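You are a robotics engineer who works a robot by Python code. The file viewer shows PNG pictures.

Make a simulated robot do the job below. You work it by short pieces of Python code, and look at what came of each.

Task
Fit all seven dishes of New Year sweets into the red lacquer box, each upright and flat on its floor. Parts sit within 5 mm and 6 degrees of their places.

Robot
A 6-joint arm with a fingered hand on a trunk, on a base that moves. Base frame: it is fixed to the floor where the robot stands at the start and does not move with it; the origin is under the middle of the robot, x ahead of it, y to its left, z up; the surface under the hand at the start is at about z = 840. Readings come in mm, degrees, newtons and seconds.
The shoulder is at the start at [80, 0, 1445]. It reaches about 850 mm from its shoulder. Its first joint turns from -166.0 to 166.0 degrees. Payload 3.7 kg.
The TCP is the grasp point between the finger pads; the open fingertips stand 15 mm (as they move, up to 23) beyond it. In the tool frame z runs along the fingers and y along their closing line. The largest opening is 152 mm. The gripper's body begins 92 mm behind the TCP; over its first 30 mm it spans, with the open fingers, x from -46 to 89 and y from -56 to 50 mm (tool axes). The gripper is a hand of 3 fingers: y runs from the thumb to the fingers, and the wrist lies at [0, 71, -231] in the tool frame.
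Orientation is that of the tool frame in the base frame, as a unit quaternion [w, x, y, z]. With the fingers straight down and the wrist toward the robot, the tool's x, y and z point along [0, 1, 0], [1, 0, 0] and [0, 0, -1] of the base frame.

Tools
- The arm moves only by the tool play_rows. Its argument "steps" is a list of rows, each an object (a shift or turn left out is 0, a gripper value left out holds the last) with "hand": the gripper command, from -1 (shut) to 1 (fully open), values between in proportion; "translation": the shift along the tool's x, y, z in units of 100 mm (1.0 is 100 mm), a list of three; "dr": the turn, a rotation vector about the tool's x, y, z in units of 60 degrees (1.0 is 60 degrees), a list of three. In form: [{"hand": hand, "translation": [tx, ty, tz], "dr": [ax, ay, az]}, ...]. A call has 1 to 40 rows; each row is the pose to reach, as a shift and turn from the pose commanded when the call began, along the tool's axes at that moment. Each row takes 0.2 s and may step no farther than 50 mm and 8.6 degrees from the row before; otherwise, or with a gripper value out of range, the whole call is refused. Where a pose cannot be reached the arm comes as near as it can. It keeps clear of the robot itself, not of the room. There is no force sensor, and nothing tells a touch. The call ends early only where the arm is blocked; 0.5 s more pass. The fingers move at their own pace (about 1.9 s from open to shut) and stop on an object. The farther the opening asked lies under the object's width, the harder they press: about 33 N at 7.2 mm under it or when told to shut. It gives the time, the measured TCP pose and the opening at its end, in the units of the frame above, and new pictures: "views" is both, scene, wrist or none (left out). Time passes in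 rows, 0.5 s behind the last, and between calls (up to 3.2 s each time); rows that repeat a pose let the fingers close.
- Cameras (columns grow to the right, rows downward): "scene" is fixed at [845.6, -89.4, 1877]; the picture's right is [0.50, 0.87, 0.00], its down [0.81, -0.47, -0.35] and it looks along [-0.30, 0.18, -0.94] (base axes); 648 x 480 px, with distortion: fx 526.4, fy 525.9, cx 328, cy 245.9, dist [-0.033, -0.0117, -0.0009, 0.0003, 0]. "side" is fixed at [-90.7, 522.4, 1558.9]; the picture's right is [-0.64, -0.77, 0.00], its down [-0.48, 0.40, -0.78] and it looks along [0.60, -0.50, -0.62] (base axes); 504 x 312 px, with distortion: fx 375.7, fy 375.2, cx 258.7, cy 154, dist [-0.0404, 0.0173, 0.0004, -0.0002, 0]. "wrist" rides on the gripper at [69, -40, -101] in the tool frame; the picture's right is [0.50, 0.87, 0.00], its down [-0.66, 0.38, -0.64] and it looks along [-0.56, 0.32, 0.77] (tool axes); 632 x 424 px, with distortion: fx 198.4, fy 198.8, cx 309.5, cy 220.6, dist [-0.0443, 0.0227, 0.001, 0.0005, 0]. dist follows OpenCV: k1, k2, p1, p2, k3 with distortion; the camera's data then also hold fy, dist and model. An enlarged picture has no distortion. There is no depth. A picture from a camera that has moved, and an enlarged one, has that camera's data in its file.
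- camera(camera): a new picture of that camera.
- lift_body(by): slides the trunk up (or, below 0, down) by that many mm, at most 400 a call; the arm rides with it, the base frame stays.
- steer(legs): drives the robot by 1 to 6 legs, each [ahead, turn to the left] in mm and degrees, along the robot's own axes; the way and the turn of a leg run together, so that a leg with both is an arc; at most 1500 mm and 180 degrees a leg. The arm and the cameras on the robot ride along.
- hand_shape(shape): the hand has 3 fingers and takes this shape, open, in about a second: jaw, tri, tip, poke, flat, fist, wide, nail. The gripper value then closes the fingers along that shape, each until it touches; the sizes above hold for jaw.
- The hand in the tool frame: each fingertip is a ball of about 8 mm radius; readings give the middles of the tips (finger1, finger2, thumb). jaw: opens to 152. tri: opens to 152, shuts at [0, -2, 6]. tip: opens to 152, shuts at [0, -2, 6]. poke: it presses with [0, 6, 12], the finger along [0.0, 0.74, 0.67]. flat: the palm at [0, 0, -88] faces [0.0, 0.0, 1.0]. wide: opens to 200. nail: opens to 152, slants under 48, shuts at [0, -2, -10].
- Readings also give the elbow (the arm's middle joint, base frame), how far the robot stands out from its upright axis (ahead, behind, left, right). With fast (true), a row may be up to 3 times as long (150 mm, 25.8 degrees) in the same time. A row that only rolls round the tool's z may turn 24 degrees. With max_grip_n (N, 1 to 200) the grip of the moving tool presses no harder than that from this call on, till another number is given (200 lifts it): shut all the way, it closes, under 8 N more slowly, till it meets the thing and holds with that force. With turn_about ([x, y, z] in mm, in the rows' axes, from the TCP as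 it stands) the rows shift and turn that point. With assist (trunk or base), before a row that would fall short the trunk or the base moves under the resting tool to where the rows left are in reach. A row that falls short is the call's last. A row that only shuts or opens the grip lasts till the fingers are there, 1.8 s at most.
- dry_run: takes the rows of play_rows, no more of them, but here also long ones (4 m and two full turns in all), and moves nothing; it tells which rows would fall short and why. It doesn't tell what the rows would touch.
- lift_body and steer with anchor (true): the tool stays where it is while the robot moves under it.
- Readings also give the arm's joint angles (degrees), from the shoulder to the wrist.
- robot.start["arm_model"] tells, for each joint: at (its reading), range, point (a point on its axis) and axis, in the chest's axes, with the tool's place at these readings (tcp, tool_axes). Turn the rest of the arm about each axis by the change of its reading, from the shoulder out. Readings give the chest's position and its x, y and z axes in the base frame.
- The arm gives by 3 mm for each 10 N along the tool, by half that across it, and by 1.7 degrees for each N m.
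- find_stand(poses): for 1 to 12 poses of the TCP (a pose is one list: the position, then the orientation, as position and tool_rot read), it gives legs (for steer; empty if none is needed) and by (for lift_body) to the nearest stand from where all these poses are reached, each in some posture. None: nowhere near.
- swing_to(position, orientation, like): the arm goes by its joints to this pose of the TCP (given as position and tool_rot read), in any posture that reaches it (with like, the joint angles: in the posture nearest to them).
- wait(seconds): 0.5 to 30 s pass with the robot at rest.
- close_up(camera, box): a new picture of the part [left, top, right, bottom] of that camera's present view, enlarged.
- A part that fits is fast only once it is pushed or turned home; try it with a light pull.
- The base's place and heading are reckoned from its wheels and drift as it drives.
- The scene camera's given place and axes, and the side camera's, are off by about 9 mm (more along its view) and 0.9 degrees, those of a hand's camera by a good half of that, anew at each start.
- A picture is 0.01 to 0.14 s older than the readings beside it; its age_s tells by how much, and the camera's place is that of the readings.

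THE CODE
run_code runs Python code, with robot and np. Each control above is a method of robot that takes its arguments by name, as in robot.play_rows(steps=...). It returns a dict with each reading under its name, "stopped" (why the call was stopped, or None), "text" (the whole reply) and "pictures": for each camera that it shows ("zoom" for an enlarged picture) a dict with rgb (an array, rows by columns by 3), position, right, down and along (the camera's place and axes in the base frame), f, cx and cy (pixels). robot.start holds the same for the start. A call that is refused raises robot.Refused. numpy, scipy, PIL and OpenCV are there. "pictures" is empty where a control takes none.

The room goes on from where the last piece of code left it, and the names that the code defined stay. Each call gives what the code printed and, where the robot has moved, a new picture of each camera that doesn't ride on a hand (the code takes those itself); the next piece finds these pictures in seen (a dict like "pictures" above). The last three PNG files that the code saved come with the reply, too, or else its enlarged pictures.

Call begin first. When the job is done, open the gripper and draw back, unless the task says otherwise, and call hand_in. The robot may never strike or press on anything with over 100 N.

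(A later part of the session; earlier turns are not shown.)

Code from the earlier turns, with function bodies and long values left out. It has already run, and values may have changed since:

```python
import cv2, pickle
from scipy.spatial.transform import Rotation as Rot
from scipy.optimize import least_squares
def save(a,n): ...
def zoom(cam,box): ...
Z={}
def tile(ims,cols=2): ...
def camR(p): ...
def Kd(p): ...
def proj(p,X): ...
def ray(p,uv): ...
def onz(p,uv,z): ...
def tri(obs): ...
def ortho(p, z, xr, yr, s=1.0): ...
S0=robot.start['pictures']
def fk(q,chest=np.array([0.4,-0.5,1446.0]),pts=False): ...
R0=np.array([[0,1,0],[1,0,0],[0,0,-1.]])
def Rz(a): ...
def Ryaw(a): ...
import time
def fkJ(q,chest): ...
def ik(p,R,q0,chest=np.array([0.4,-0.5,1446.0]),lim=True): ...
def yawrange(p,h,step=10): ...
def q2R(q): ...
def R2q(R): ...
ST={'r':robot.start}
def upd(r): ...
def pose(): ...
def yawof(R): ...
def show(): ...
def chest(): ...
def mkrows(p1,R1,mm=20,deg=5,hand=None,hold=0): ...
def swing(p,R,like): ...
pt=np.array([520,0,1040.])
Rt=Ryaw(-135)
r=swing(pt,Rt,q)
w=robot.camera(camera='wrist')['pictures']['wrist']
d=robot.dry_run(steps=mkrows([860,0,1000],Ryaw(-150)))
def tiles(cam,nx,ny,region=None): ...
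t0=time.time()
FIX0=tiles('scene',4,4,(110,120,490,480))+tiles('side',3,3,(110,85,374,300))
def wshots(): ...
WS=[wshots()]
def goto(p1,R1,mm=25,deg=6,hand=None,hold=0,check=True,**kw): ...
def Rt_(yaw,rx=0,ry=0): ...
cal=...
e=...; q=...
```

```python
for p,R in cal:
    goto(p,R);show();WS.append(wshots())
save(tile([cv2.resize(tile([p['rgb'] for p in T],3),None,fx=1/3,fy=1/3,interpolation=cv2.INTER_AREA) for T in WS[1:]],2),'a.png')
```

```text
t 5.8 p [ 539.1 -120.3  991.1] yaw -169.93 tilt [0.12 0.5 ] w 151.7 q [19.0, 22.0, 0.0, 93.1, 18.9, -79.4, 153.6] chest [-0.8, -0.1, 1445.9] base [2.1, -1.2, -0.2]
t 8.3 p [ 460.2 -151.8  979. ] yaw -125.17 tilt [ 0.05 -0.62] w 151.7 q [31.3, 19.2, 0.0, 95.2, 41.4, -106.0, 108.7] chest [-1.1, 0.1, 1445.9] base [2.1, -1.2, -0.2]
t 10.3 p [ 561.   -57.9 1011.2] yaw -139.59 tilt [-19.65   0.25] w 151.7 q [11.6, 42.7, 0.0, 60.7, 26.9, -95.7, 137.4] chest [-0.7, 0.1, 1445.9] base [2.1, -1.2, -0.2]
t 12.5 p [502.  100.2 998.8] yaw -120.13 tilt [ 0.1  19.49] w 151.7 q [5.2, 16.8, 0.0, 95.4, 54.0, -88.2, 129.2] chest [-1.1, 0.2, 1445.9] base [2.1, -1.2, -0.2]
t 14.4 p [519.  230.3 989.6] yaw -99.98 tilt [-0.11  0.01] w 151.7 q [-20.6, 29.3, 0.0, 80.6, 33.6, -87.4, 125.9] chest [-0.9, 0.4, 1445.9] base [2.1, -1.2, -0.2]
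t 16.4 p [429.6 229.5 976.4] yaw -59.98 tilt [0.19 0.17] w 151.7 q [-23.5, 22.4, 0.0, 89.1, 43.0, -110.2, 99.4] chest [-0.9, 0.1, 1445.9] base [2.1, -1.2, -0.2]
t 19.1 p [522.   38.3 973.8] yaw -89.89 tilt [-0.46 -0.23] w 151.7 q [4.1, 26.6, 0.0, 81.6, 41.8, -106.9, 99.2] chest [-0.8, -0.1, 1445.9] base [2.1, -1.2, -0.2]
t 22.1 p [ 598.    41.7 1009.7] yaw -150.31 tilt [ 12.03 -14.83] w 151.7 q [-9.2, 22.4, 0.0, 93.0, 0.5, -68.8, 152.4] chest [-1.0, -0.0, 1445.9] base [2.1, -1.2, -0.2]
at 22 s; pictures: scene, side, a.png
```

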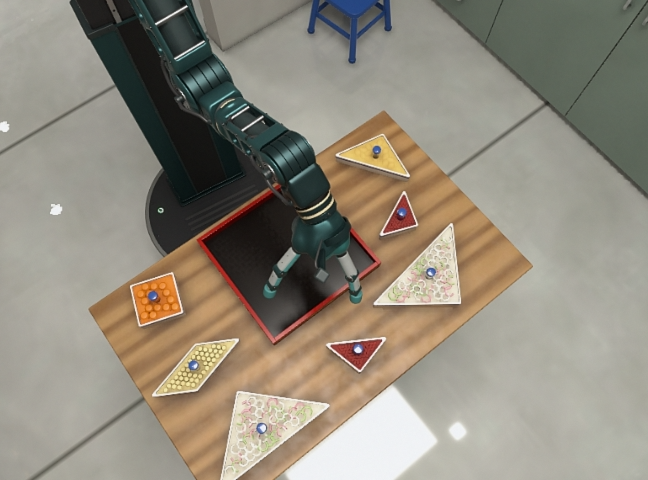

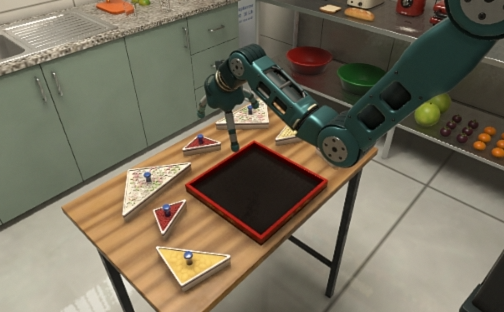

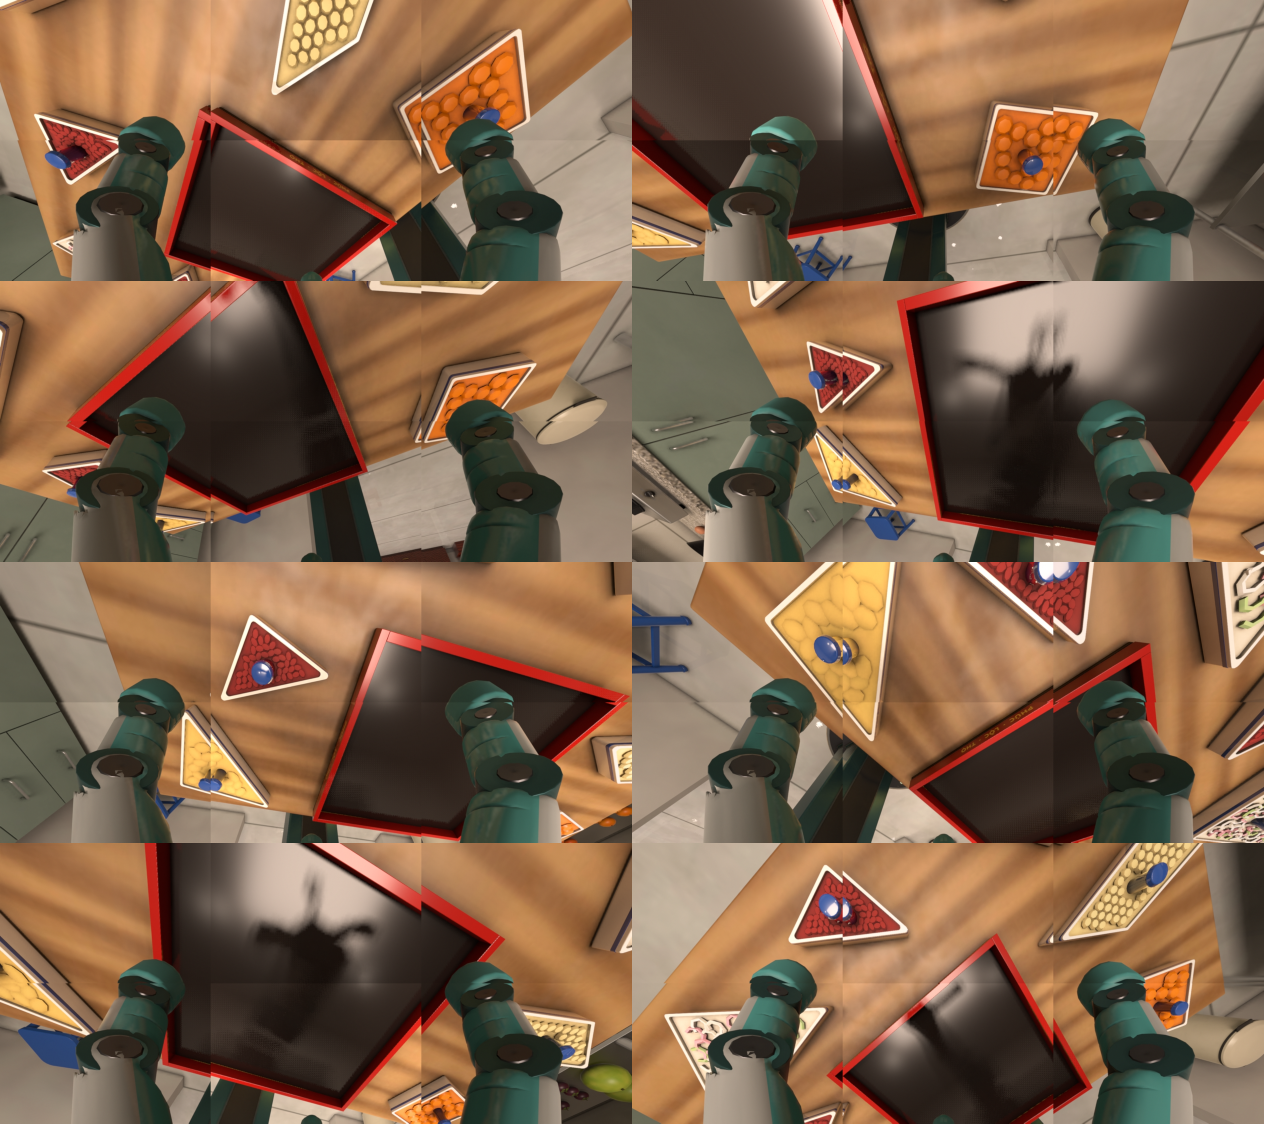

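```python
from scipy.ndimage import map_coordinates, gaussian_filter1d
names=['L1','L2','M','S1','S2','Q','P']
def shape(k,a):
    s2=np.sqrt(2)
    if k[0] in 'LMS':
        h={'L':2*a,'M':s2*a,'S':a}[k[0]]
        return np.array([[2*h/3,0],[-h/3,h],[-h/3,-h]])
    if k=='Q': return np.array([[1,1],[-1,1],[-1,-1],[1,-1]])*a/s2
    if k=='P': return np.array([[1.5,-.5],[.5,.5],[-1.5,.5],[-.5,-.5]])*a
def inset(V,g):
    n=len(V);g=np.broadcast_to(g,(n,));E=np.roll(V,-1,0)-V;E=E/np.linalg.norm(E,axis=1)[:,None]
    N=np.c_[E[:,1],-E[:,0]];c=(N*V).sum(1)-g
    return np.array([np.linalg.solve(np.array([N[i-1],N[i]]),[c[i-1],c[i]]) for i in range(n)])
def r2(t): t=np.radians(t);return np.array([[np.cos(t),-np.sin(t)],[np.sin(t),np.cos(t)]])
SQ=np.array([[1,1],[-1,1],[-1,-1],[1,-1.]])
W={'a':62.5,'g':1.5,'zr':860.,'zb':860.,'wo':135.,'wi':127.,'box':np.array([485,23,7.5]),
   'L1':np.array([672,243,14.7]),'L2':np.array([766,-181,187.5]),'M':np.array([382,298,133.]),'S1':np.array([535,265,31.]),'S2':np.array([729,40,-23.]),'Q':np.array([442,-246,-10.]),'P':np.array([603,-241,-66.])}
def poly(k,W):
    if k in('bo','bi'):
        V=SQ*W['wo' if k=='bo' else 'wi'];b=W['box'];z=W['zb']
    else:
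        V=inset(shape(k,W['a']),W['g']);b=W[k];z=W['zr']
    V=V@r2(b[2]).T+b[:2]
    return np.c_[V,np.full(len(V),z)]
CAL={'scene':np.zeros(6),'side':np.zeros(6),'wrist':np.zeros(6)}
def adj(p,d):
    # d: shift (camera axes, mm), turn (camera axes, deg)
    R=camR(p);o=dict(p)
    R2=(R.T@Rot.from_rotvec(np.radians(d[3:])).as_matrix()).T
    o['position']=p['position']+R.T@d[:3];o['right'],o['down'],o['along']=R2
    return o
def cal_(p): return adj(p,CAL[p['cam']]+p.get('dd',0))
def overlay(p,polys,col=(0,255,0),im=None):
    im=np.ascontiguousarray(p['rgb'].copy()) if im is None else im
    R=camR(p)
    for V in polys:
        for i in range(len(V)):
            X=np.linspace(V[i],V[(i+1)%len(V)],30)
            X=X[(X-p['position'])@R[2]>20]
            if len(X)<2: continue
            uv=proj(p,X)
            if np.abs(uv).max()>1e5: continue
            cv2.polylines(im,[np.round(uv*16).astype(np.int32)],False,col,1,cv2.LINE_AA,4)
    return im
allk=names+['bo','bi']
save(tile([overlay(cal_(p),[poly(k,W) for k in allk]) for p in WS[5]],3),'a.png')
save(tile([overlay(cal_(p),[poly(k,W) for k in allk]) for p in FIX0[16:]],3),'b.png')
```

```text
at 22 s; pictures: a.png, b.png
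```

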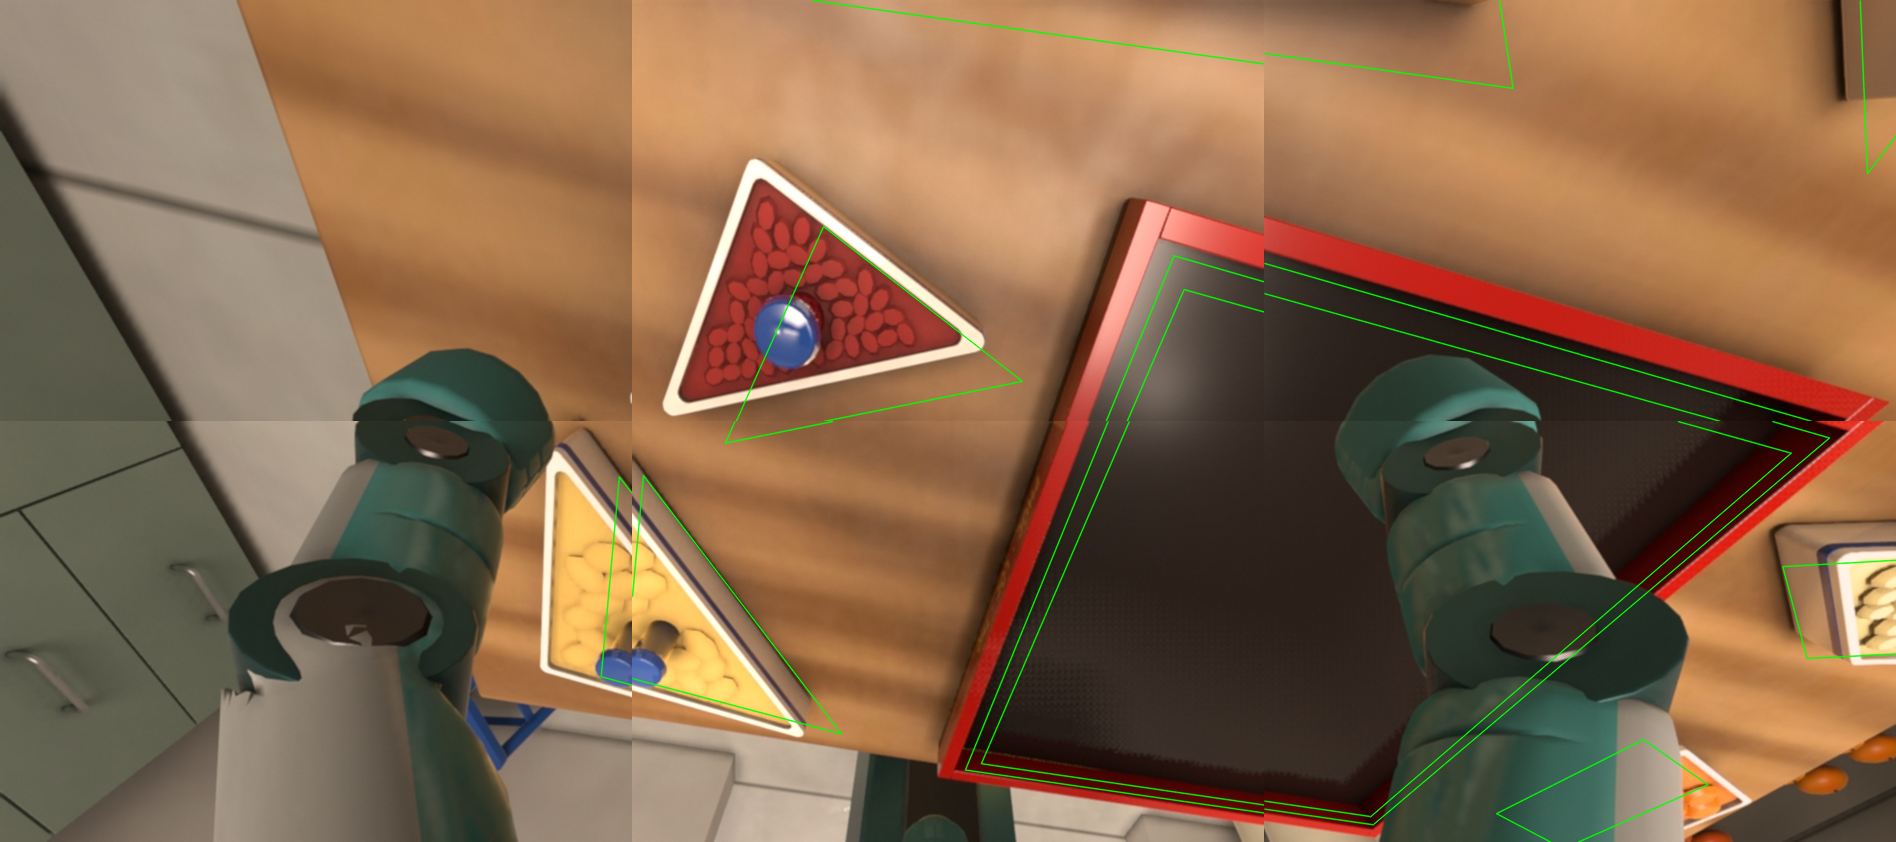

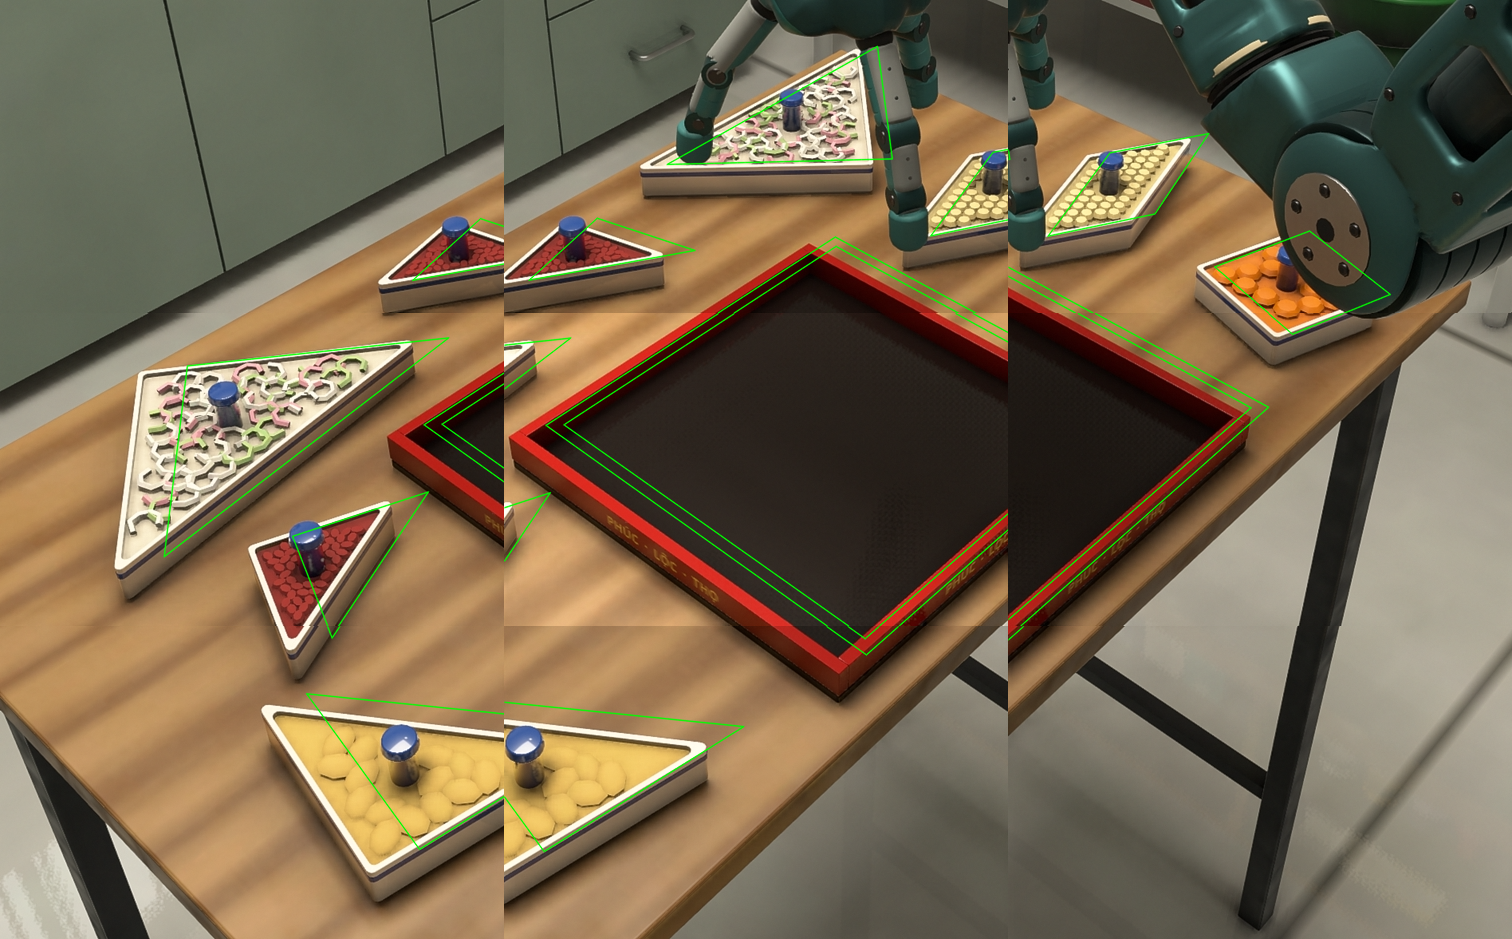

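```python
for (c,k),p in Z.items(): p['cam']=c
SD=FIX0[16:]
pts=[(WS[0][0],('c',0),(393,306)),(WS[0][4],('c',1),(150,317)),(WS[0][4],('c',2),(567,192)),
(WS[5][1],('c',0),(514,200)),(WS[5][4],('c',1),(308,355)),(WS[5][2],('c',3),(624,403)),
(SD[4],('c',0),(6,123)),(SD[1],('c',3),(306,243)),(SD[7],('c',1),(334,47)),(SD[5],('c',2),(240,107)),
(Z['scene','box'],('c',1),(353,25)),(Z['scene','box'],('c',2),(90,203)),(Z['scene','box'],('c',3),(285,464)),(Z['scene','box'],('c',0),(553,260)),
(WS[5][1],('k','S1'),(153,334)),(WS[0][5],('k','Q'),(307,23)),(SD[6],('k','M'),(401,115)),(SD[3],('k','S1'),(306,220)),(SD[3],('k','L1'),(223,78)),(SD[0],('k','S2'),(455,224)),(SD[1],('k','L2'),(287,97)),(SD[2],('k','P'),(102,159)),(Z['side','Q'],('k','Q'),(253,105))]
for k,uv in {'M':(340,204),'S1':(311,221),'L1':(388,295),'S2':(319,203),'L2':(308,229),'P':(320,240),'Q':(287,215)}.items(): pts.append((Z['scene',k],('k',k),uv))
W['zk']=888.
def pack(keys,D): return np.concatenate([np.atleast_1d(D[k]).astype(float) for k in keys])
def unpack(keys,D,x):
    i=0
    for k in keys:
        n=np.size(D[k]); D[k]=x[i:i+n].copy() if np.ndim(D[k]) else float(x[i]); i+=n
    return x[i:]
wk=['zb','zk','wo','box']+names;ck=['scene','side','wrist']
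sig={'scene':np.r_[7,7,12,.7,.7,.7],'side':np.r_[7,7,12,.7,.7,.7],'wrist':np.r_[4,4,6,.4,.4,.4]}
th0={k:W[k][2] for k in names}
def f0(x):
    unpack(ck,CAL,unpack(wk,W,x));o=[]
    for p,(t,k),uv in pts:
        X=poly('bo',W)[k] if t=='c' else np.r_[W[k][:2],W['zk']]
        o+=list((proj(cal_(p),X)-uv)/2)
    for c in ck: o+=list(CAL[c]/sig[c])
    o+=[W[k][2]-th0[k] for k in names]
    return np.array(o)
s=least_squares(f0,np.r_[pack(wk,W),pack(ck,CAL)],loss='soft_l1');print(f0(s.x)[:2*len(pts)].reshape(-1,2).T*2);print(W,CAL)
W['zr']=W['zb']-2
for k in names: W[k][2]+=W['box'][2]-7.5
save(tile([overlay(cal_(p),[poly(k,W) for k in allk]) for p in WS[8]],3),'a.png')
```

```text
[[-0.27 -0.38 -0.32  1.43 -1.05 -0.46 -0.03 -1.5  -0.21  0.12 -0.08 -1.48 -3.28  0.77 -0.19  0.48 -1.14  0.17  1.22  0.19  0.88  0.86 -0.43 -0.84  0.56  0.73
   0.09  0.45  0.34 -0.09]
 [ 0.4  -0.59  0.19  0.43 -0.34 -0.72  0.57  0.65  0.14 -2.53 -0.04  0.13  0.19 -1.23  0.62 -0.44  0.42 -0.2   0.41 -0.12 -1.07 -0.21  0.61  0.29  0.6   0.1
  -0.03 -0.15  0.07 -0.61]]
{'a': 62.5, 'g': 1.5, 'zr': 860.0, 'zb': 867.1719941592802, 'wo': 136.49665040703488, 'wi': 127.0, 'box': array([485.04,  42.9 ,   7.59]), 'L1': array([675.38, 265.28,  14.7 ]), 'L2': array([ 767.07, -164.97,  187.5 ]), 'M': array([382.6 , 321.14, 133.  ]), 'S1': array([536.8 , 286.39,  31.  ]), 'S2': array([733.38,  59.47, -23.  ]), 'Q': array([ 442.82, -234.59,  -10.  ]), 'P': array([ 604.5 , -222.98,  -66.  ]), 'zk': 893.8895449042407} {'scene': array([  8.66,  -4.14, -11.01,   0.36,   0.44,   0.16]), 'side': array([-7.12,  1.96, -0.4 ,  0.32,  0.5 , -0.05]), 'wrist': array([-0.58,  1.5 ,  9.  ,  0.19, -0.66, -0.52])}
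at 22 s; pictures: a.png
```

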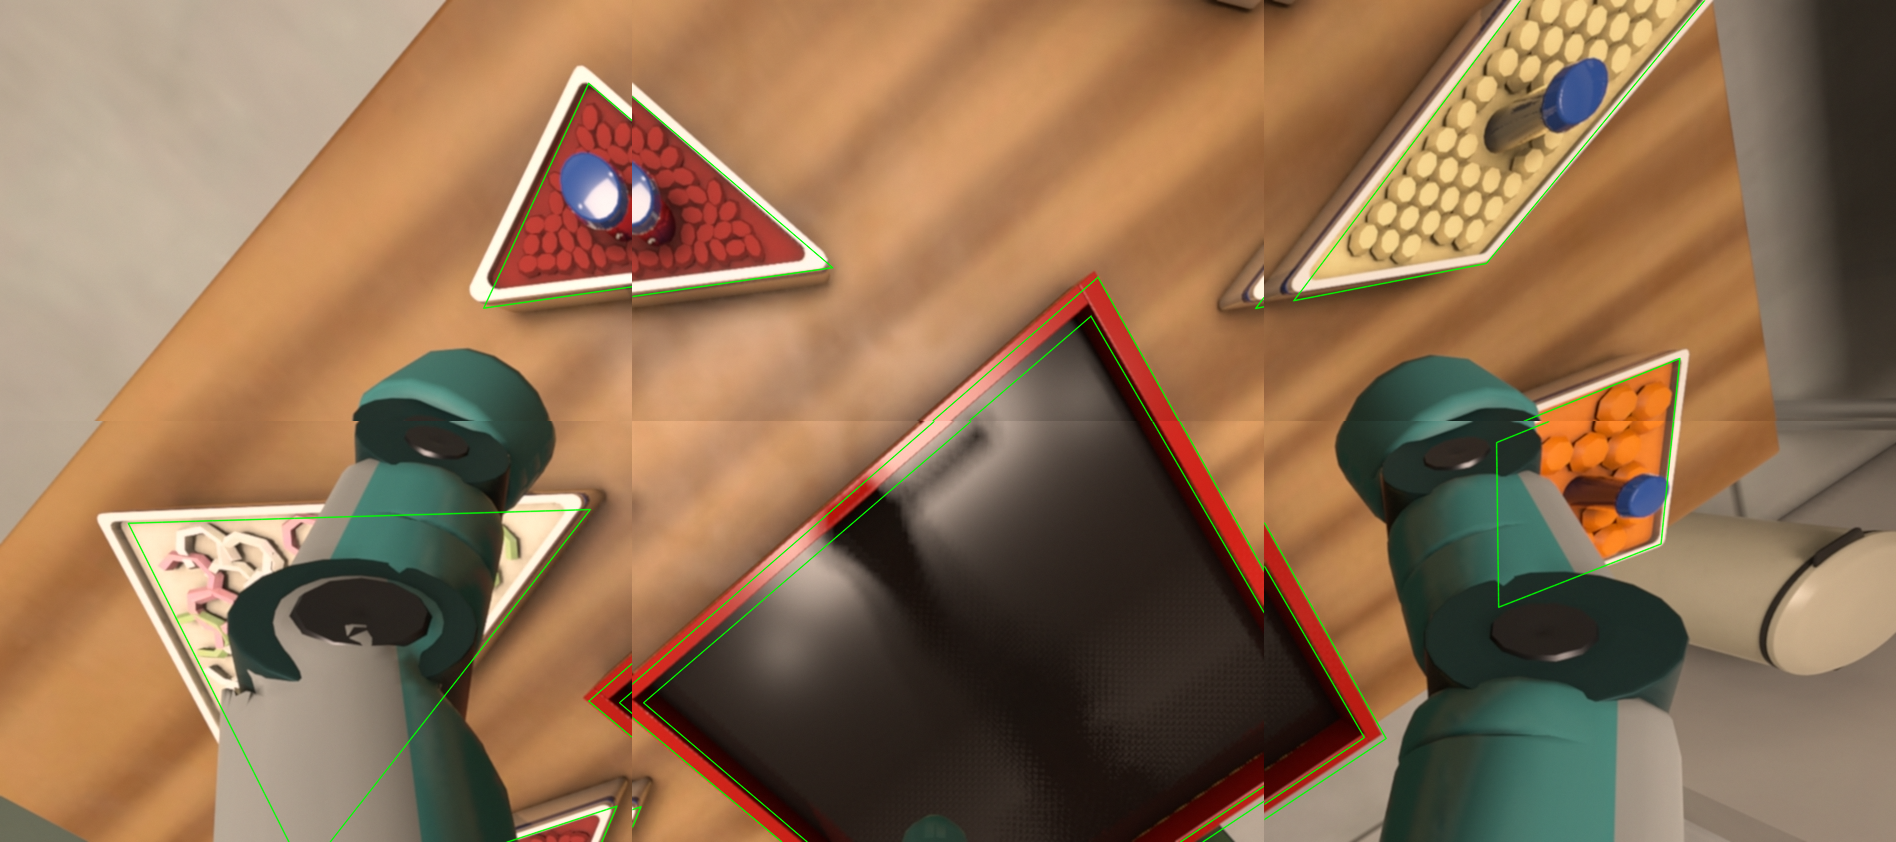

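```python
def feat(p,kind):
    key='_f'+kind
    if key not in p:
        im=p['rgb'].astype(np.float32)
        p[key]=im.min(2) if kind=='w' else im[...,0]-im[...,1:].max(2)
    return p[key]
def measure_edges(p,pc,V,kind,rg,step=2.0,skip=7,up=np.array([0,0,1.]),inward=False):
    # returns list of (edge index, pixel uv, mm per px across)
    F=feat(p,kind);H,Wd=F.shape;out=[];R=camR(pc)
    ds=0.1;s=np.arange(-rg-3,rg+2,ds)
    for i in range(len(V)):
        A,B=V[i],V[(i+1)%len(V)];L=np.linalg.norm(B-A);e=(B-A)/L;n=np.cross(e,up)*(-1 if inward else 1)
        t=np.arange(skip,L-skip,step);C=A+t[:,None]*e
        C=C[(C-pc['position'])@R[2]>25]
        if not len(C): continue
        a=proj(pc,C+s[0]*n);b=proj(pc,C+s[-1]*n)
        ok=np.all((a>2)&(b>2)&(a<[Wd-3,H-3])&(b<[Wd-3,H-3]),1);C=C[ok]
        if not len(C): continue
        X=C[:,None,:]+s[None,:,None]*n
        uv=proj(pc,X)
        pr=map_coordinates(F,[uv[...,1],uv[...,0]],order=1)
        u0=proj(pc,C);te=proj(pc,C+e)-u0;te/=np.linalg.norm(te,axis=1)[:,None];tn=proj(pc,C+n)-u0
        ppm=np.abs(te[:,0]*tn[:,1]-te[:,1]*tn[:,0])
        for j in range(len(C)):
            if ppm[j]<0.6: continue
            sg=max(0.7/ppm[j],0.15)/ds
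            g=-gaussian_filter1d(pr[j],sg,order=1)*sg*2.5
            w=int(np.clip(2.2*sg,5,16))
            pk=np.where((g[1:-1]>g[:-2])&(g[1:-1]>=g[2:])&(g[1:-1]>18)&(np.abs(s[1:-1])<=rg))[0]+1
            best=None
            for m in pk:
                ins=pr[j,max(0,m-max(22,w+3)):m-w].min();ou=pr[j,m+w:m+w+6].max() if m+w<len(s) else 255
                if kind=='w' and (ins<150 or ins-ou<45): continue
                if kind=='r' and (ins<110 or ins-ou<35): continue
                sc=ins-ou+0.5*g[m]
                if best is None or sc>best[0]: best=(sc,m)
            if best is None: continue
            m=best[1];d=0.5*(g[m-1]-g[m+1])/(g[m-1]-2*g[m]+g[m+1])
            out.append((i,*(uv[j,m]+d*(uv[j,m+1]-uv[j,m])),ppm[j]))
    return np.array(out).reshape(-1,4)
def camrays(p,uv):
    K,d=Kd(p)
    n=cv2.undistortPointsIter(np.array(uv,float).reshape(-1,1,2),K,d,None,None,(3,50,1e-9)).reshape(-1,2)
    return np.c_[n,np.ones(len(n))]
def collect(T,keys,rg,W,dd=0):
    obs={}
    for p in T:
        pc=adj(p,CAL[p['cam']]+dd)
        for k in keys:
            m=measure_edges(p,pc,poly(k,W),'r' if k in('bo','bi') else 'w',rg,inward=(k=='bi'),skip=10 if k[0]=='b' else 9)
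            if len(m): obs.setdefault(k,[]).append(np.c_[m[:,0],camrays(p,m[:,1:3]),np.full(len(m),p['f']),m[:,3]])
    return {k:np.vstack(v) for k,v in obs.items()}
def eres(pc,V,o):
    # distance in px of each edge pixel from the model line
    R=camR(pc);Vc=(V-pc['position'])@R.T
    N=np.cross(Vc,np.roll(Vc,-1,0));N/=np.linalg.norm(N[:,:2],axis=1)[:,None]
    return (N[o[:,0].astype(int)]*o[:,1:4]).sum(1)*o[:,4]
groups=[FIX0[:16],FIX0[16:]]+WS
DD={i:np.zeros(6) for i in range(2,len(groups))}
wk=['a','g','zr','zb','wo','wi','box']+names
def bundle(rg,fs,free_dd=True):
    OB=[collect(T,allk,rg,W,DD.get(i,0)) for i,T in enumerate(groups)]
    dk=list(DD) if free_dd else []
    def f(x,detail=False):
        unpack(dk,DD,unpack(ck,CAL,unpack(wk,W,x)));o=[];det={}
        PV={k:poly(k,W) for k in allk}
        for i,T in enumerate(groups):
            pc=adj(T[0],CAL[T[0]['cam']]+DD.get(i,0))
            for k,ob in OB[i].items():
                r=eres(pc,PV[k],ob);o.append(r/fs);det[i,k]=r
        if detail: return det
        o=np.concatenate(o);o=np.sign(o)*np.sqrt(np.log1p(o**2))*0.5
        return np.concatenate([o]+[CAL[c]/sig[c] for c in ck]+[DD[i]/np.r_[.4,.4,.4,.08,.08,.08] for i in dk])
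    x0=np.r_[pack(wk,W),pack(ck,CAL),pack(dk,DD) if dk else []]
    s=least_squares(f,x0,max_nfev=30,x_scale='jac');det=f(s.x,True)
    al=np.concatenate(list(det.values()));print('n',len(al),'med',np.median(np.abs(al)),'in',np.mean(np.abs(al)<1.5))
    return OB,det
t0=time.time()
for rg,fs,fd in [(8,6,False),(5,3,False),(3,1.5,True),(1.5,0.7,True)]:
    OB,det=bundle(rg,fs,fd)
print(time.time()-t0)
print(W);print(CAL)
for i in DD: print(i,DD[i])
```

```text
n 12039 med 0.4390511546030244 in 0.8833790181908796
n 13213 med 0.3965745240418926 in 0.9016120487398774
n 13487 med 0.1871989878180486 in 0.9963668718024764
n 13695 med 0.17298776929200368 in 0.996276013143483
104.53196787834167
{'a': 64.893130313802, 'g': 0.5559101841169497, 'zr': 867.8273298583232, 'zb': 866.6799691928721, 'wo': 138.18754730711746, 'wi': 130.304351319005, 'box': array([486.54,  41.51,   7.74]), 'L1': array([678.85, 266.22,  15.73]), 'L2': array([ 772.75, -167.78,  187.15]), 'M': array([383.92, 321.15, 131.9 ]), 'S1': array([538.5 , 287.17,  31.44]), 'S2': array([736.86,  58.64, -23.69]), 'Q': array([ 445.52, -238.87,  -10.95]), 'P': array([ 608.57, -226.88,  -67.32]), 'zk': 893.8895449042407}
{'scene': array([  6.56,  -4.2 , -20.58,   0.21,   0.56,  -0.1 ]), 'side': array([-5.14,  3.76, -4.13,  0.47,  0.39, -0.08]), 'wrist': array([-0.73, -0.78,  6.28,  0.03, -0.41, -0.62])}
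2 [-0.15 -0.23 -0.6   0.05  0.02 -0.03]
3 [ 0.09 -0.09 -0.04 -0.08 -0.02  0.03]
4 [-0.18 -0.4   0.48  0.    0.03  0.01]
5 [0.01 0.41 0.14 0.01 0.07 0.01]
6 [-0.13 -0.61 -0.52  0.14  0.03 -0.07]
7 [-0.1  -0.08  0.47 -0.12 -0.06  0.07]
8 [-0.29  0.12 -0.01 -0.04 -0.06 -0.03]
9 [ 0.52  0.25  0.02  0.1  -0.09 -0.02]
10 [ 0.22  0.61  0.08 -0.07  0.08  0.01]
at 22 s; pictures: none, as the robot has not moved
```

```python
for k in allk:
    line=k+': '
    for gi,nm in [([0],'scene'),([1],'side'),(range(2,len(groups)),'wrist')]:
        v=[]
        for e in range(len(poly(k,W))):
            rr=[det[i,k][OB[i][k][:,0]==e]/OB[i][k][OB[i][k][:,0]==e,5] for i in gi if k in OB[i]]
            rr=np.concatenate(rr) if rr else []
            v.append('%5.2f(%d)'%(np.median(rr),len(rr)) if len(rr) else '  -  ')
        line+=nm+' '+' '.join(v)+' | '
    print(line)
p=WS[5][1];big=dict(p);
im=overlay(adj(p,CAL['wrist']+DD[7]),[poly(k,W) for k in allk])
p2=FIX0[5]
save(tile([overlay(adj(p,CAL['wrist']+DD[10]),[poly(k,W) for k in allk]) for p in WS[8]],3),'a.png')
# intensity profiles across a dish rim and the box rim
pc=adj(p,CAL['wrist']+DD[7])
for k,kind,e in [('S1','w',1),('S1','w',0),('bo','r',0)]:
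    V=poly(k,W);A,B=V[e],V[(e+1)%len(V)];n=np.cross((B-A)/np.linalg.norm(B-A),[0,0,1.])
    s_=np.arange(-10,3,0.25);X=(A+(B-A)*np.linspace(.3,.6,20)[:,None])[:,None,:]+s_[None,:,None]*n
    uv=proj(pc,X);print(k,e,dict(zip(s_.tolist(),map_coordinates(feat(p,kind),[uv[...,1],uv[...,0]],order=1).mean(0).round().astype(int).tolist())))
```

```text
L1: scene -0.06(82) -0.04(148) -0.08(108) | side -0.08(82)  0.00(129)  0.32(89) | wrist  0.12(82)  0.00(220)  0.05(77) | 
L2: scene -0.12(75) -0.09(131) -0.11(102) | side  0.03(81)  0.20(100)  0.35(82) | wrist  0.42(10)   -    0.26(49) | 
M: scene -0.11(55)  0.00(110) -0.00(103) | side -0.02(86) -0.02(113)  0.09(55) | wrist  0.30(376)  0.30(379)  0.17(132) | 
S1: scene -0.08(35) -0.04(96) -0.11(63) | side -0.05(32)  0.05(52) -0.02(27) | wrist  0.13(88) -0.01(174)  0.03(190) | 
S2: scene  0.01(38) -0.10(56) -0.12(36) | side  0.04(61)  0.15(94)  0.05(43) | wrist -0.04(60)  0.00(130)  0.07(82) | 
Q: scene -0.06(35)  0.01(37) -0.07(35) -0.11(37) | side  0.22(32) -0.02(17)   -   -0.09(33) | wrist  0.14(150)  0.18(74)  0.06(181)  0.05(243) | 
P: scene -0.04(28) -0.06(80) -0.08(55) -0.07(53) | side  0.26(38)  0.06(74)  0.32(58)  0.04(56) | wrist  0.07(37)  0.02(126)  0.02(186)  0.06(79) | 
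bo: scene  0.01(118) -0.08(105)  0.12(85)   -   | side  0.08(169)  0.03(170) -0.05(159) -0.05(164) | wrist -0.04(765) -0.18(924) -0.02(651)  0.01(574) | 
bi: scene  0.07(119)  0.35(85) -0.00(84)   -   | side -0.06(153) -0.03(150)  0.34(149)  0.15(148) | wrist -0.02(740)  0.09(904) -0.04(586) -0.03(536) | 
S1 1 {-10.0: 54, -9.75: 55, -9.5: 55, -9.25: 55, -9.0: 55, -8.75: 55, -8.5: 54, -8.25: 53, -8.0: 53, -7.75: 51, -7.5: 49, -7.25: 44, -7.0: 39, -6.75: 35, -6.5: 33, -6.25: 33, -6.0: 34, -5.75: 35, -5.5: 36, -5.25: 36, -5.0: 37, -4.75: 36, -4.5: 36, -4.25: 34, -4.0: 33, -3.75: 41, -3.5: 72, -3.25: 120, -3.0: 164, -2.75: 191, -2.5: 199, -2.25: 200, -2.0: 200, -1.75: 200, -1.5: 200, -1.25: 200, -1.0: 201, -0.75: 202, -0.5: 195, -0.25: 170, 0.0: 127, 0.25: 85, 0.5: 61, 0.75: 55, 1.0: 56, 1.25: 56, 1.5: 57, 1.75: 57, 2.0: 58, 2.25: 58, 2.5: 59, 2.75: 59}
S1 0 {-10.0: 43, -9.75: 43, -9.5: 42, -9.25: 42, -9.0: 42, -8.75: 42, -8.5: 43, -8.25: 43, -8.0: 44, -7.75: 44, -7.5: 43, -7.25: 43, -7.0: 42, -6.75: 42, -6.5: 41, -6.25: 41, -6.0: 42, -5.75: 43, -5.5: 43, -5.25: 42, -5.0: 42, -4.75: 42, -4.5: 40, -4.25: 36, -4.0: 32, -3.75: 44, -3.5: 87, -3.25: 147, -3.0: 194, -2.75: 215, -2.5: 223, -2.25: 228, -2.0: 231, -1.75: 232, -1.5: 231, -1.25: 231, -1.0: 229, -0.75: 226, -0.5: 212, -0.25: 174, 0.0: 122, 0.25: 88, 0.5: 78, 0.75: 77, 1.0: 77, 1.25: 77, 1.5: 78, 1.75: 78, 2.0: 79, 2.25: 79, 2.5: 80, 2.75: 80}
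bo 0 {-10.0: 0, -9.75: 0, -9.5: 0, -9.25: 0, -9.0: 0, -8.75: 0, -8.5: 0, -8.25: 0, -8.0: 0, -7.75: 0, -7.5: 0, -7.25: 0, -7.0: 0, -6.75: 0, -6.5: 0, -6.25: 0, -6.0: 0, -5.75: 0, -5.5: 0, -5.25: 0, -5.0: 0, -4.75: 0, -4.5: 0, -4.25: 0, -4.0: 0, -3.75: 0, -3.5: 0, -3.25: 0, -3.0: 0, -2.75: 0, -2.5: 0, -2.25: 0, -2.0: 0, -1.75: 0, -1.5: 0, -1.25: 0, -1.0: 0, -0.75: 0, -0.5: 0, -0.25: 0, 0.0: 0, 0.25: 0, 0.5: 0, 0.75: 0, 1.0: 0, 1.25: 0, 1.5: 0, 1.75: 0, 2.0: 0, 2.25: 0, 2.5: 0, 2.75: 0}
at 22 s; pictures: a.png
```

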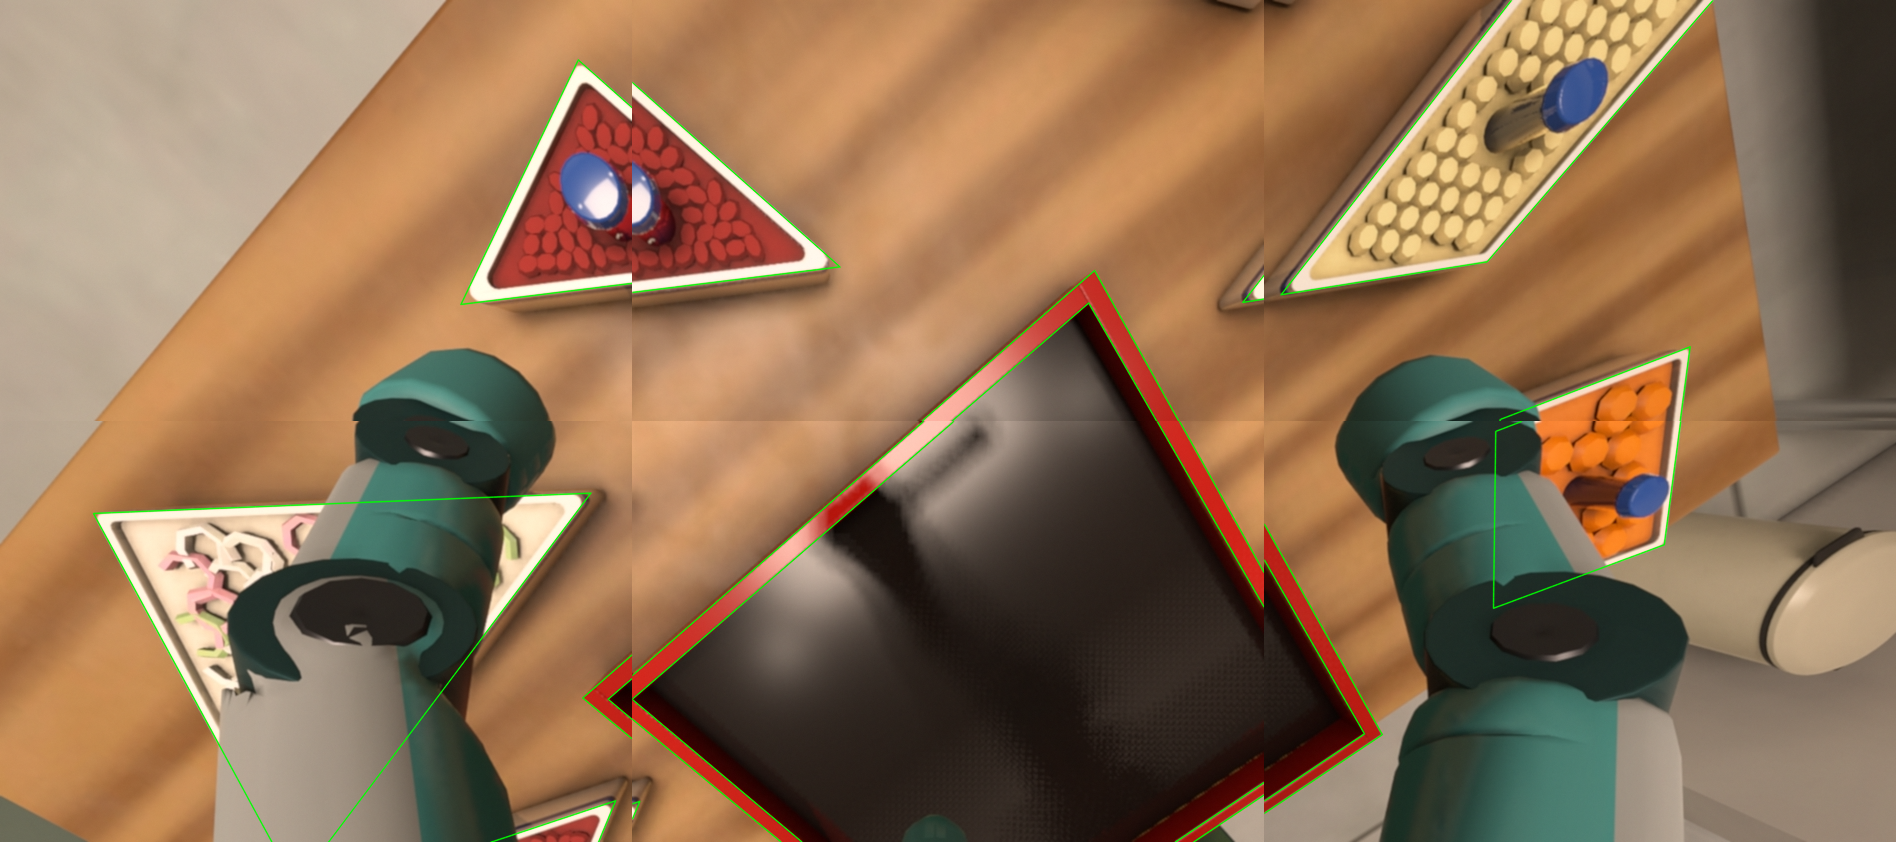

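```python
def zoomat(cam,X,half_mm):
    p=dict(S0[cam]) if cam!='wrist' else dict(robot.camera(camera='wrist')['pictures']['wrist'])
    p['cam']=cam;pc=cal_(p);uv=proj(pc,np.array(X,float));d=(np.array(X)-pc['position'])@camR(pc)[2]
    H,Wd=p['rgb'].shape[:2];hw=max(half_mm*p['f']/d,Wd/12.);hh=hw*H/Wd
    u=np.clip(uv[0],hw,Wd-hw);v=np.clip(uv[1],hh,H-hh)
    z=zoom(cam,[round(u-hw),round(v-hh),round(u+hw),round(v+hh)]);z['cam']=cam;return z
def circ(c,r,z,n=48):
    t=np.linspace(0,2*np.pi,n,endpoint=False);return np.c_[c[0]+r*np.cos(t),c[1]+r*np.sin(t),np.full(n,z)]
def vslice(pc,c,hw=20,z0=835,z1=905,s=0.1):
    # vertical plane through c facing the camera
    d=np.r_[c[:2]-pc['position'][:2],0];d/=np.linalg.norm(d);e=np.cross(d,[0,0,1.])
    U,Zz=np.meshgrid(np.arange(-hw,hw,s),np.arange(z1,z0,-s))
    X=np.r_[c[:2],0]+U[...,None]*e+Zz[...,None]*np.array([0,0,1.])
    uv=proj(pc,X).astype(np.float32);im=cv2.remap(pc['rgb'],uv[...,0],uv[...,1],cv2.INTER_CUBIC)
    for z in range(int(z0),int(z1)+1,5):
        y=int((z1-z)/s);cv2.line(im,(0,y),(25,y),(0,255,0),1);cv2.putText(im,str(z),(28,y+4),0,0.4,(0,255,0),1)
    for u in range(-hw,hw+1,5): cv2.line(im,(int((u+hw)/s),0),(int((u+hw)/s),20),(0,255,0),1)
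    cv2.line(im,(int(hw/s),0),(int(hw/s),im.shape[0]),(0,255,255),1)
    return im
ims=[vslice(cal_(FIX0[16+3]),W['L1']),vslice(cal_(FIX0[17]),W['L2']),vslice(adj(WS[8][2],CAL['wrist']+DD[10]),W['P']),vslice(adj(WS[8][5],CAL['wrist']+DD[10]),W['Q'])]
save(tile(ims,4),'a.png')
def face(pc,A,B,z0=835,z1=875,s=0.1,L=40):
    e=(B-A)/np.linalg.norm(B-A);c=(A+B)/2
    U,Zz=np.meshgrid(np.arange(-L/2,L/2,s),np.arange(z1,z0,-s))
    X=np.r_[c[:2],0]+U[...,None]*e+Zz[...,None]*np.array([0,0,1.])
    uv=proj(pc,X).astype(np.float32);im=cv2.remap(pc['rgb'],uv[...,0],uv[...,1],cv2.INTER_CUBIC)
    im=(255*(im/255.)**0.6).astype(np.uint8)
    for z in range(int(z0),int(z1)+1,5):
        y=int((z1-z)/s);cv2.line(im,(0,y),(25,y),(0,255,0),1);cv2.putText(im,str(z),(28,y+4),0,0.4,(0,255,0),1)
    return im
bo,bi=poly('bo',W),poly('bi',W);L2p=poly('L2',W);Mp=poly('M',W)
wc=lambda i,j: adj(WS[i][j],CAL['wrist']+DD[i+2])
ims=[face(cal_(SD[1]),L2p[0],L2p[1]),face(cal_(SD[1]),L2p[2],L2p[0]),face(cal_(SD[4]),bo[0],bo[1]),face(cal_(SD[4]),bi[3],bi[0]),face(wc(5,4),Mp[1],Mp[2]),face(wc(0,4),bi[1],bi[2]),face(wc(7,5),bi[2],bi[3]),face(wc(7,4),bi[1],bi[2])]
save(tile(ims,4),'b.png')
```

```text
at 22 s; pictures: a.png, b.png
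```

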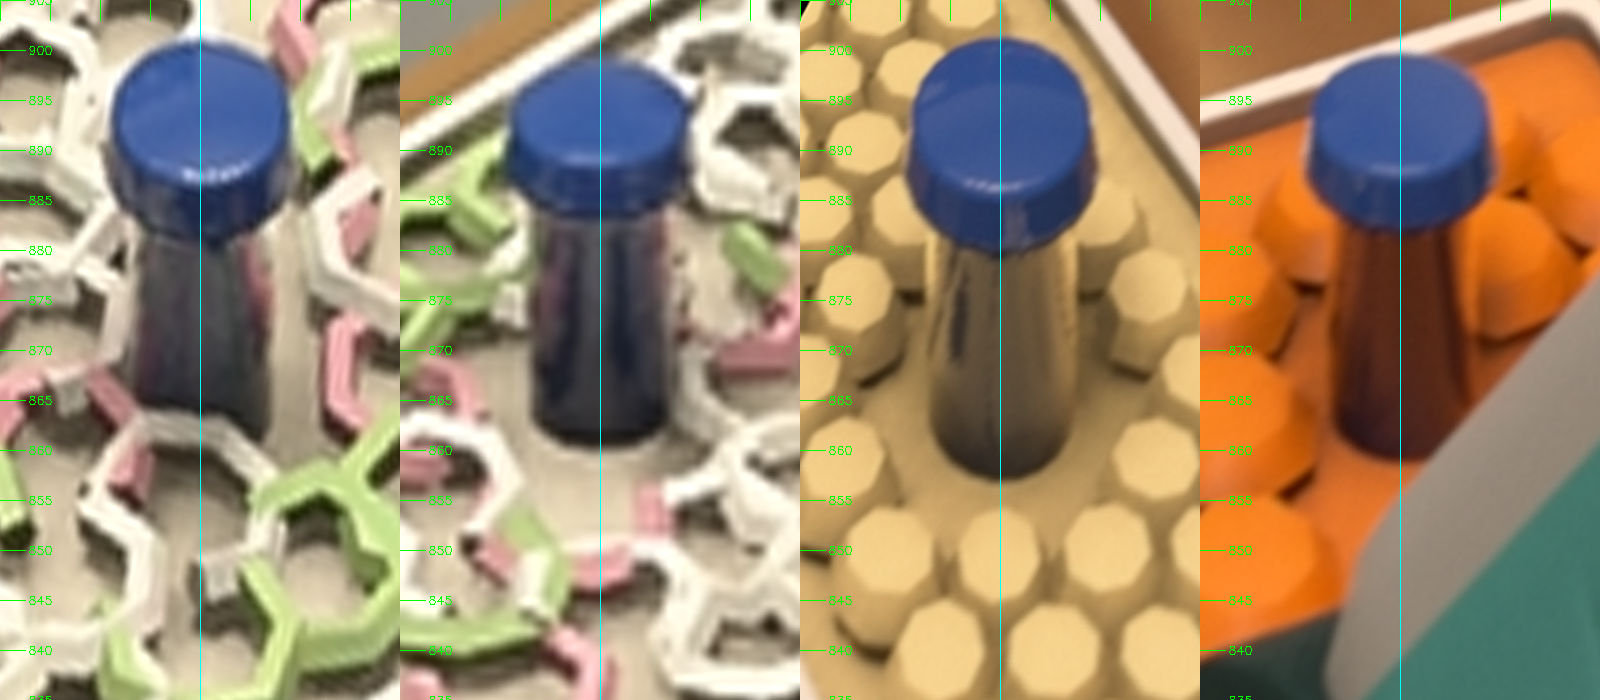

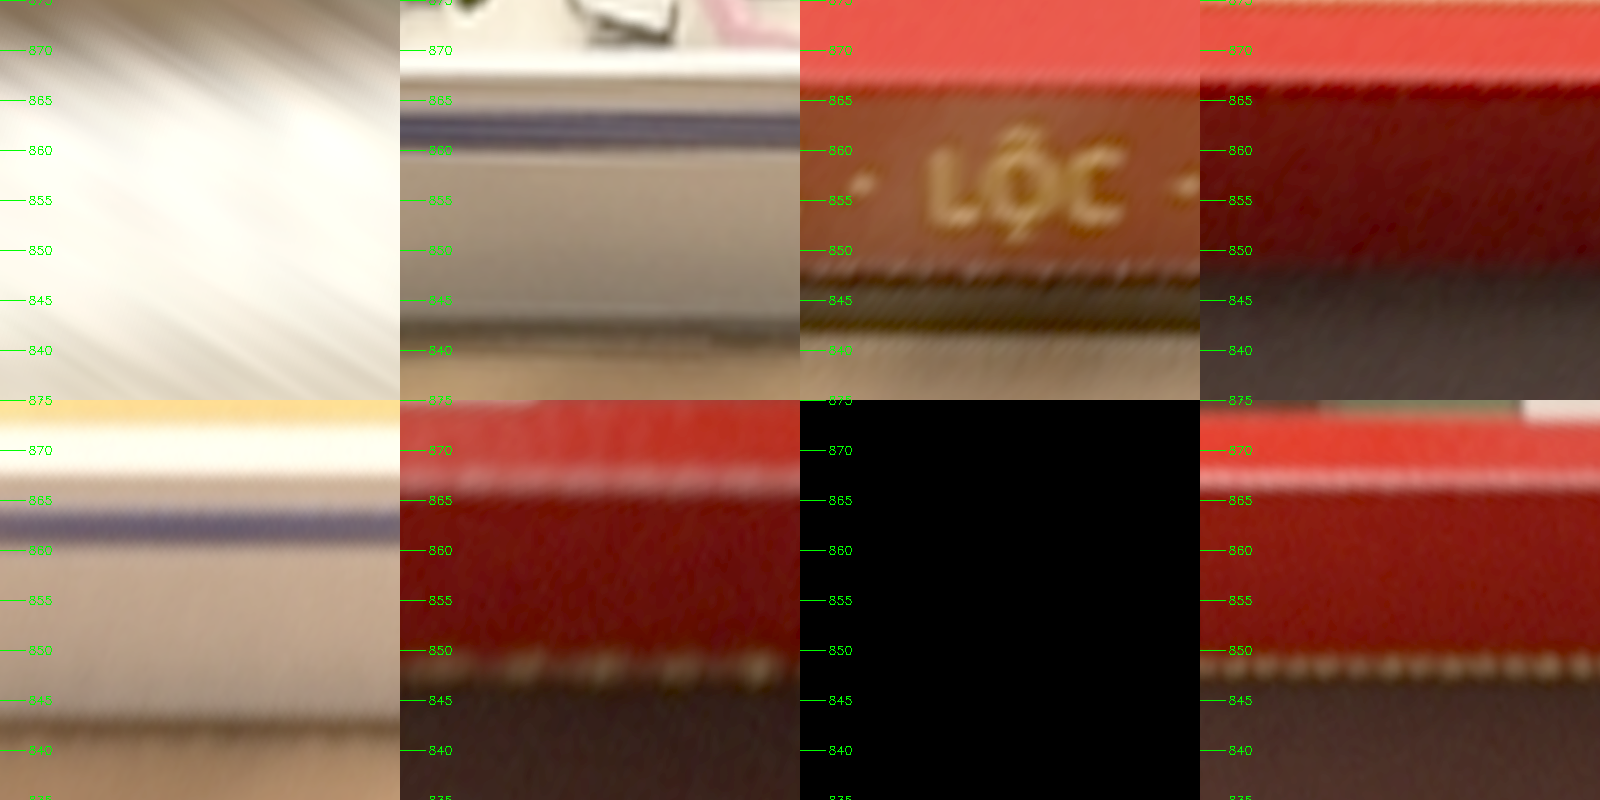

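```python
W['zt']=841.9;W['zf']=847.9
goto((520,40,980),Ryaw(-135));show()
def grip(h,n=3,**kw):
    r=upd(robot.play_rows(steps=[{'hand':float(h)}]*n,**kw));return r
ims=[]
for sh in ['tri','tip','jaw']:
    upd(robot.hand_shape(shape=sh))
    for h in (0,-0.4,-0.6,-0.8,-1):
        r=grip(h,3);print(sh,h,r['gripper_width'],r['fingertips'],r['time_s'])
        if h==-0.8:
            p,R=pose();ims.append(zoomat('side',p+[0,0,25],90)['rgb']);ims.append(robot.camera(camera='wrist')['pictures']['wrist']['rgb'])
save(tile(ims,2),'a.png')
```

```text
t 23.9 p [520.2  38.5 981.7] yaw -135.13 tilt [0.09 0.21] w 151.7 q [1.8, 17.9, 0.0, 97.4, 28.2, -85.8, 138.8] chest [-0.9, 0.1, 1445.9] base [2.1, -1.2, -0.2]
tri 0 75.0 [[39.4, 22.6, 6.4], [-40.0, 23.3, 5.9], [0.3, -46.0, 5.2]] 27.0
tri -0.4 46.3 [[25.6, 15.0, 6.4], [-25.7, 15.2, 7.0], [-0.5, -30.9, 6.1]] 28.4
tri -0.6 28.9 [[19.9, 10.3, 5.9], [-19.6, 10.9, 6.0], [-0.1, -23.0, 6.2]] 29.8
tri -0.8 13.3 [[9.8, 5.3, 4.9], [-10.1, 6.5, 4.2], [-0.4, -13.5, 4.9]] 31.0
tri -1 0.0 [[5.4, 3.4, 5.0], [-4.8, 2.6, 5.0], [0.3, -5.3, 5.7]] 32.5
tip 0 76.4 [[40.4, 23.5, 5.7], [-39.8, 23.6, 6.6], [0.3, -47.5, 5.9]] 35.7
tip -0.4 46.7 [[27.3, 16.9, 5.9], [-27.0, 15.8, 5.8], [0.3, -30.5, 5.8]] 37.3
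tip -0.6 30.6 [[19.9, 12.0, 6.1], [-20.0, 12.2, 5.9], [0.1, -22.8, 6.3]] 38.5
tip -0.8 13.8 [[12.5, 8.5, 5.9], [-13.2, 7.9, 6.2], [0.4, -14.3, 5.8]] 40.1
tip -1 0.1 [[4.6, 2.2, 5.1], [-4.8, 2.6, 4.8], [0.3, -4.4, 6.2]] 41.6
jaw 0 75.4 [[39.2, 23.0, 6.0], [-39.7, 22.9, 6.2], [0.2, -46.1, 6.0]] 44.9
jaw -0.4 44.8 [[25.6, 15.0, 5.9], [-26.6, 14.7, 5.9], [-0.3, -30.7, 5.9]] 46.5
jaw -0.6 30.3 [[20.0, 12.2, 5.9], [-19.5, 11.8, 6.0], [-0.2, -23.9, 6.0]] 47.7
jaw -0.8 14.1 [[12.4, 7.8, 5.9], [-13.3, 8.2, 5.7], [0.0, -15.9, 5.7]] 49.1
jaw -1 0.2 [[5.0, 3.0, 5.9], [-5.1, 3.7, 5.8], [0.3, -5.8, 5.7]] 50.5
at 51 s; pictures: scene, side, a.png
```

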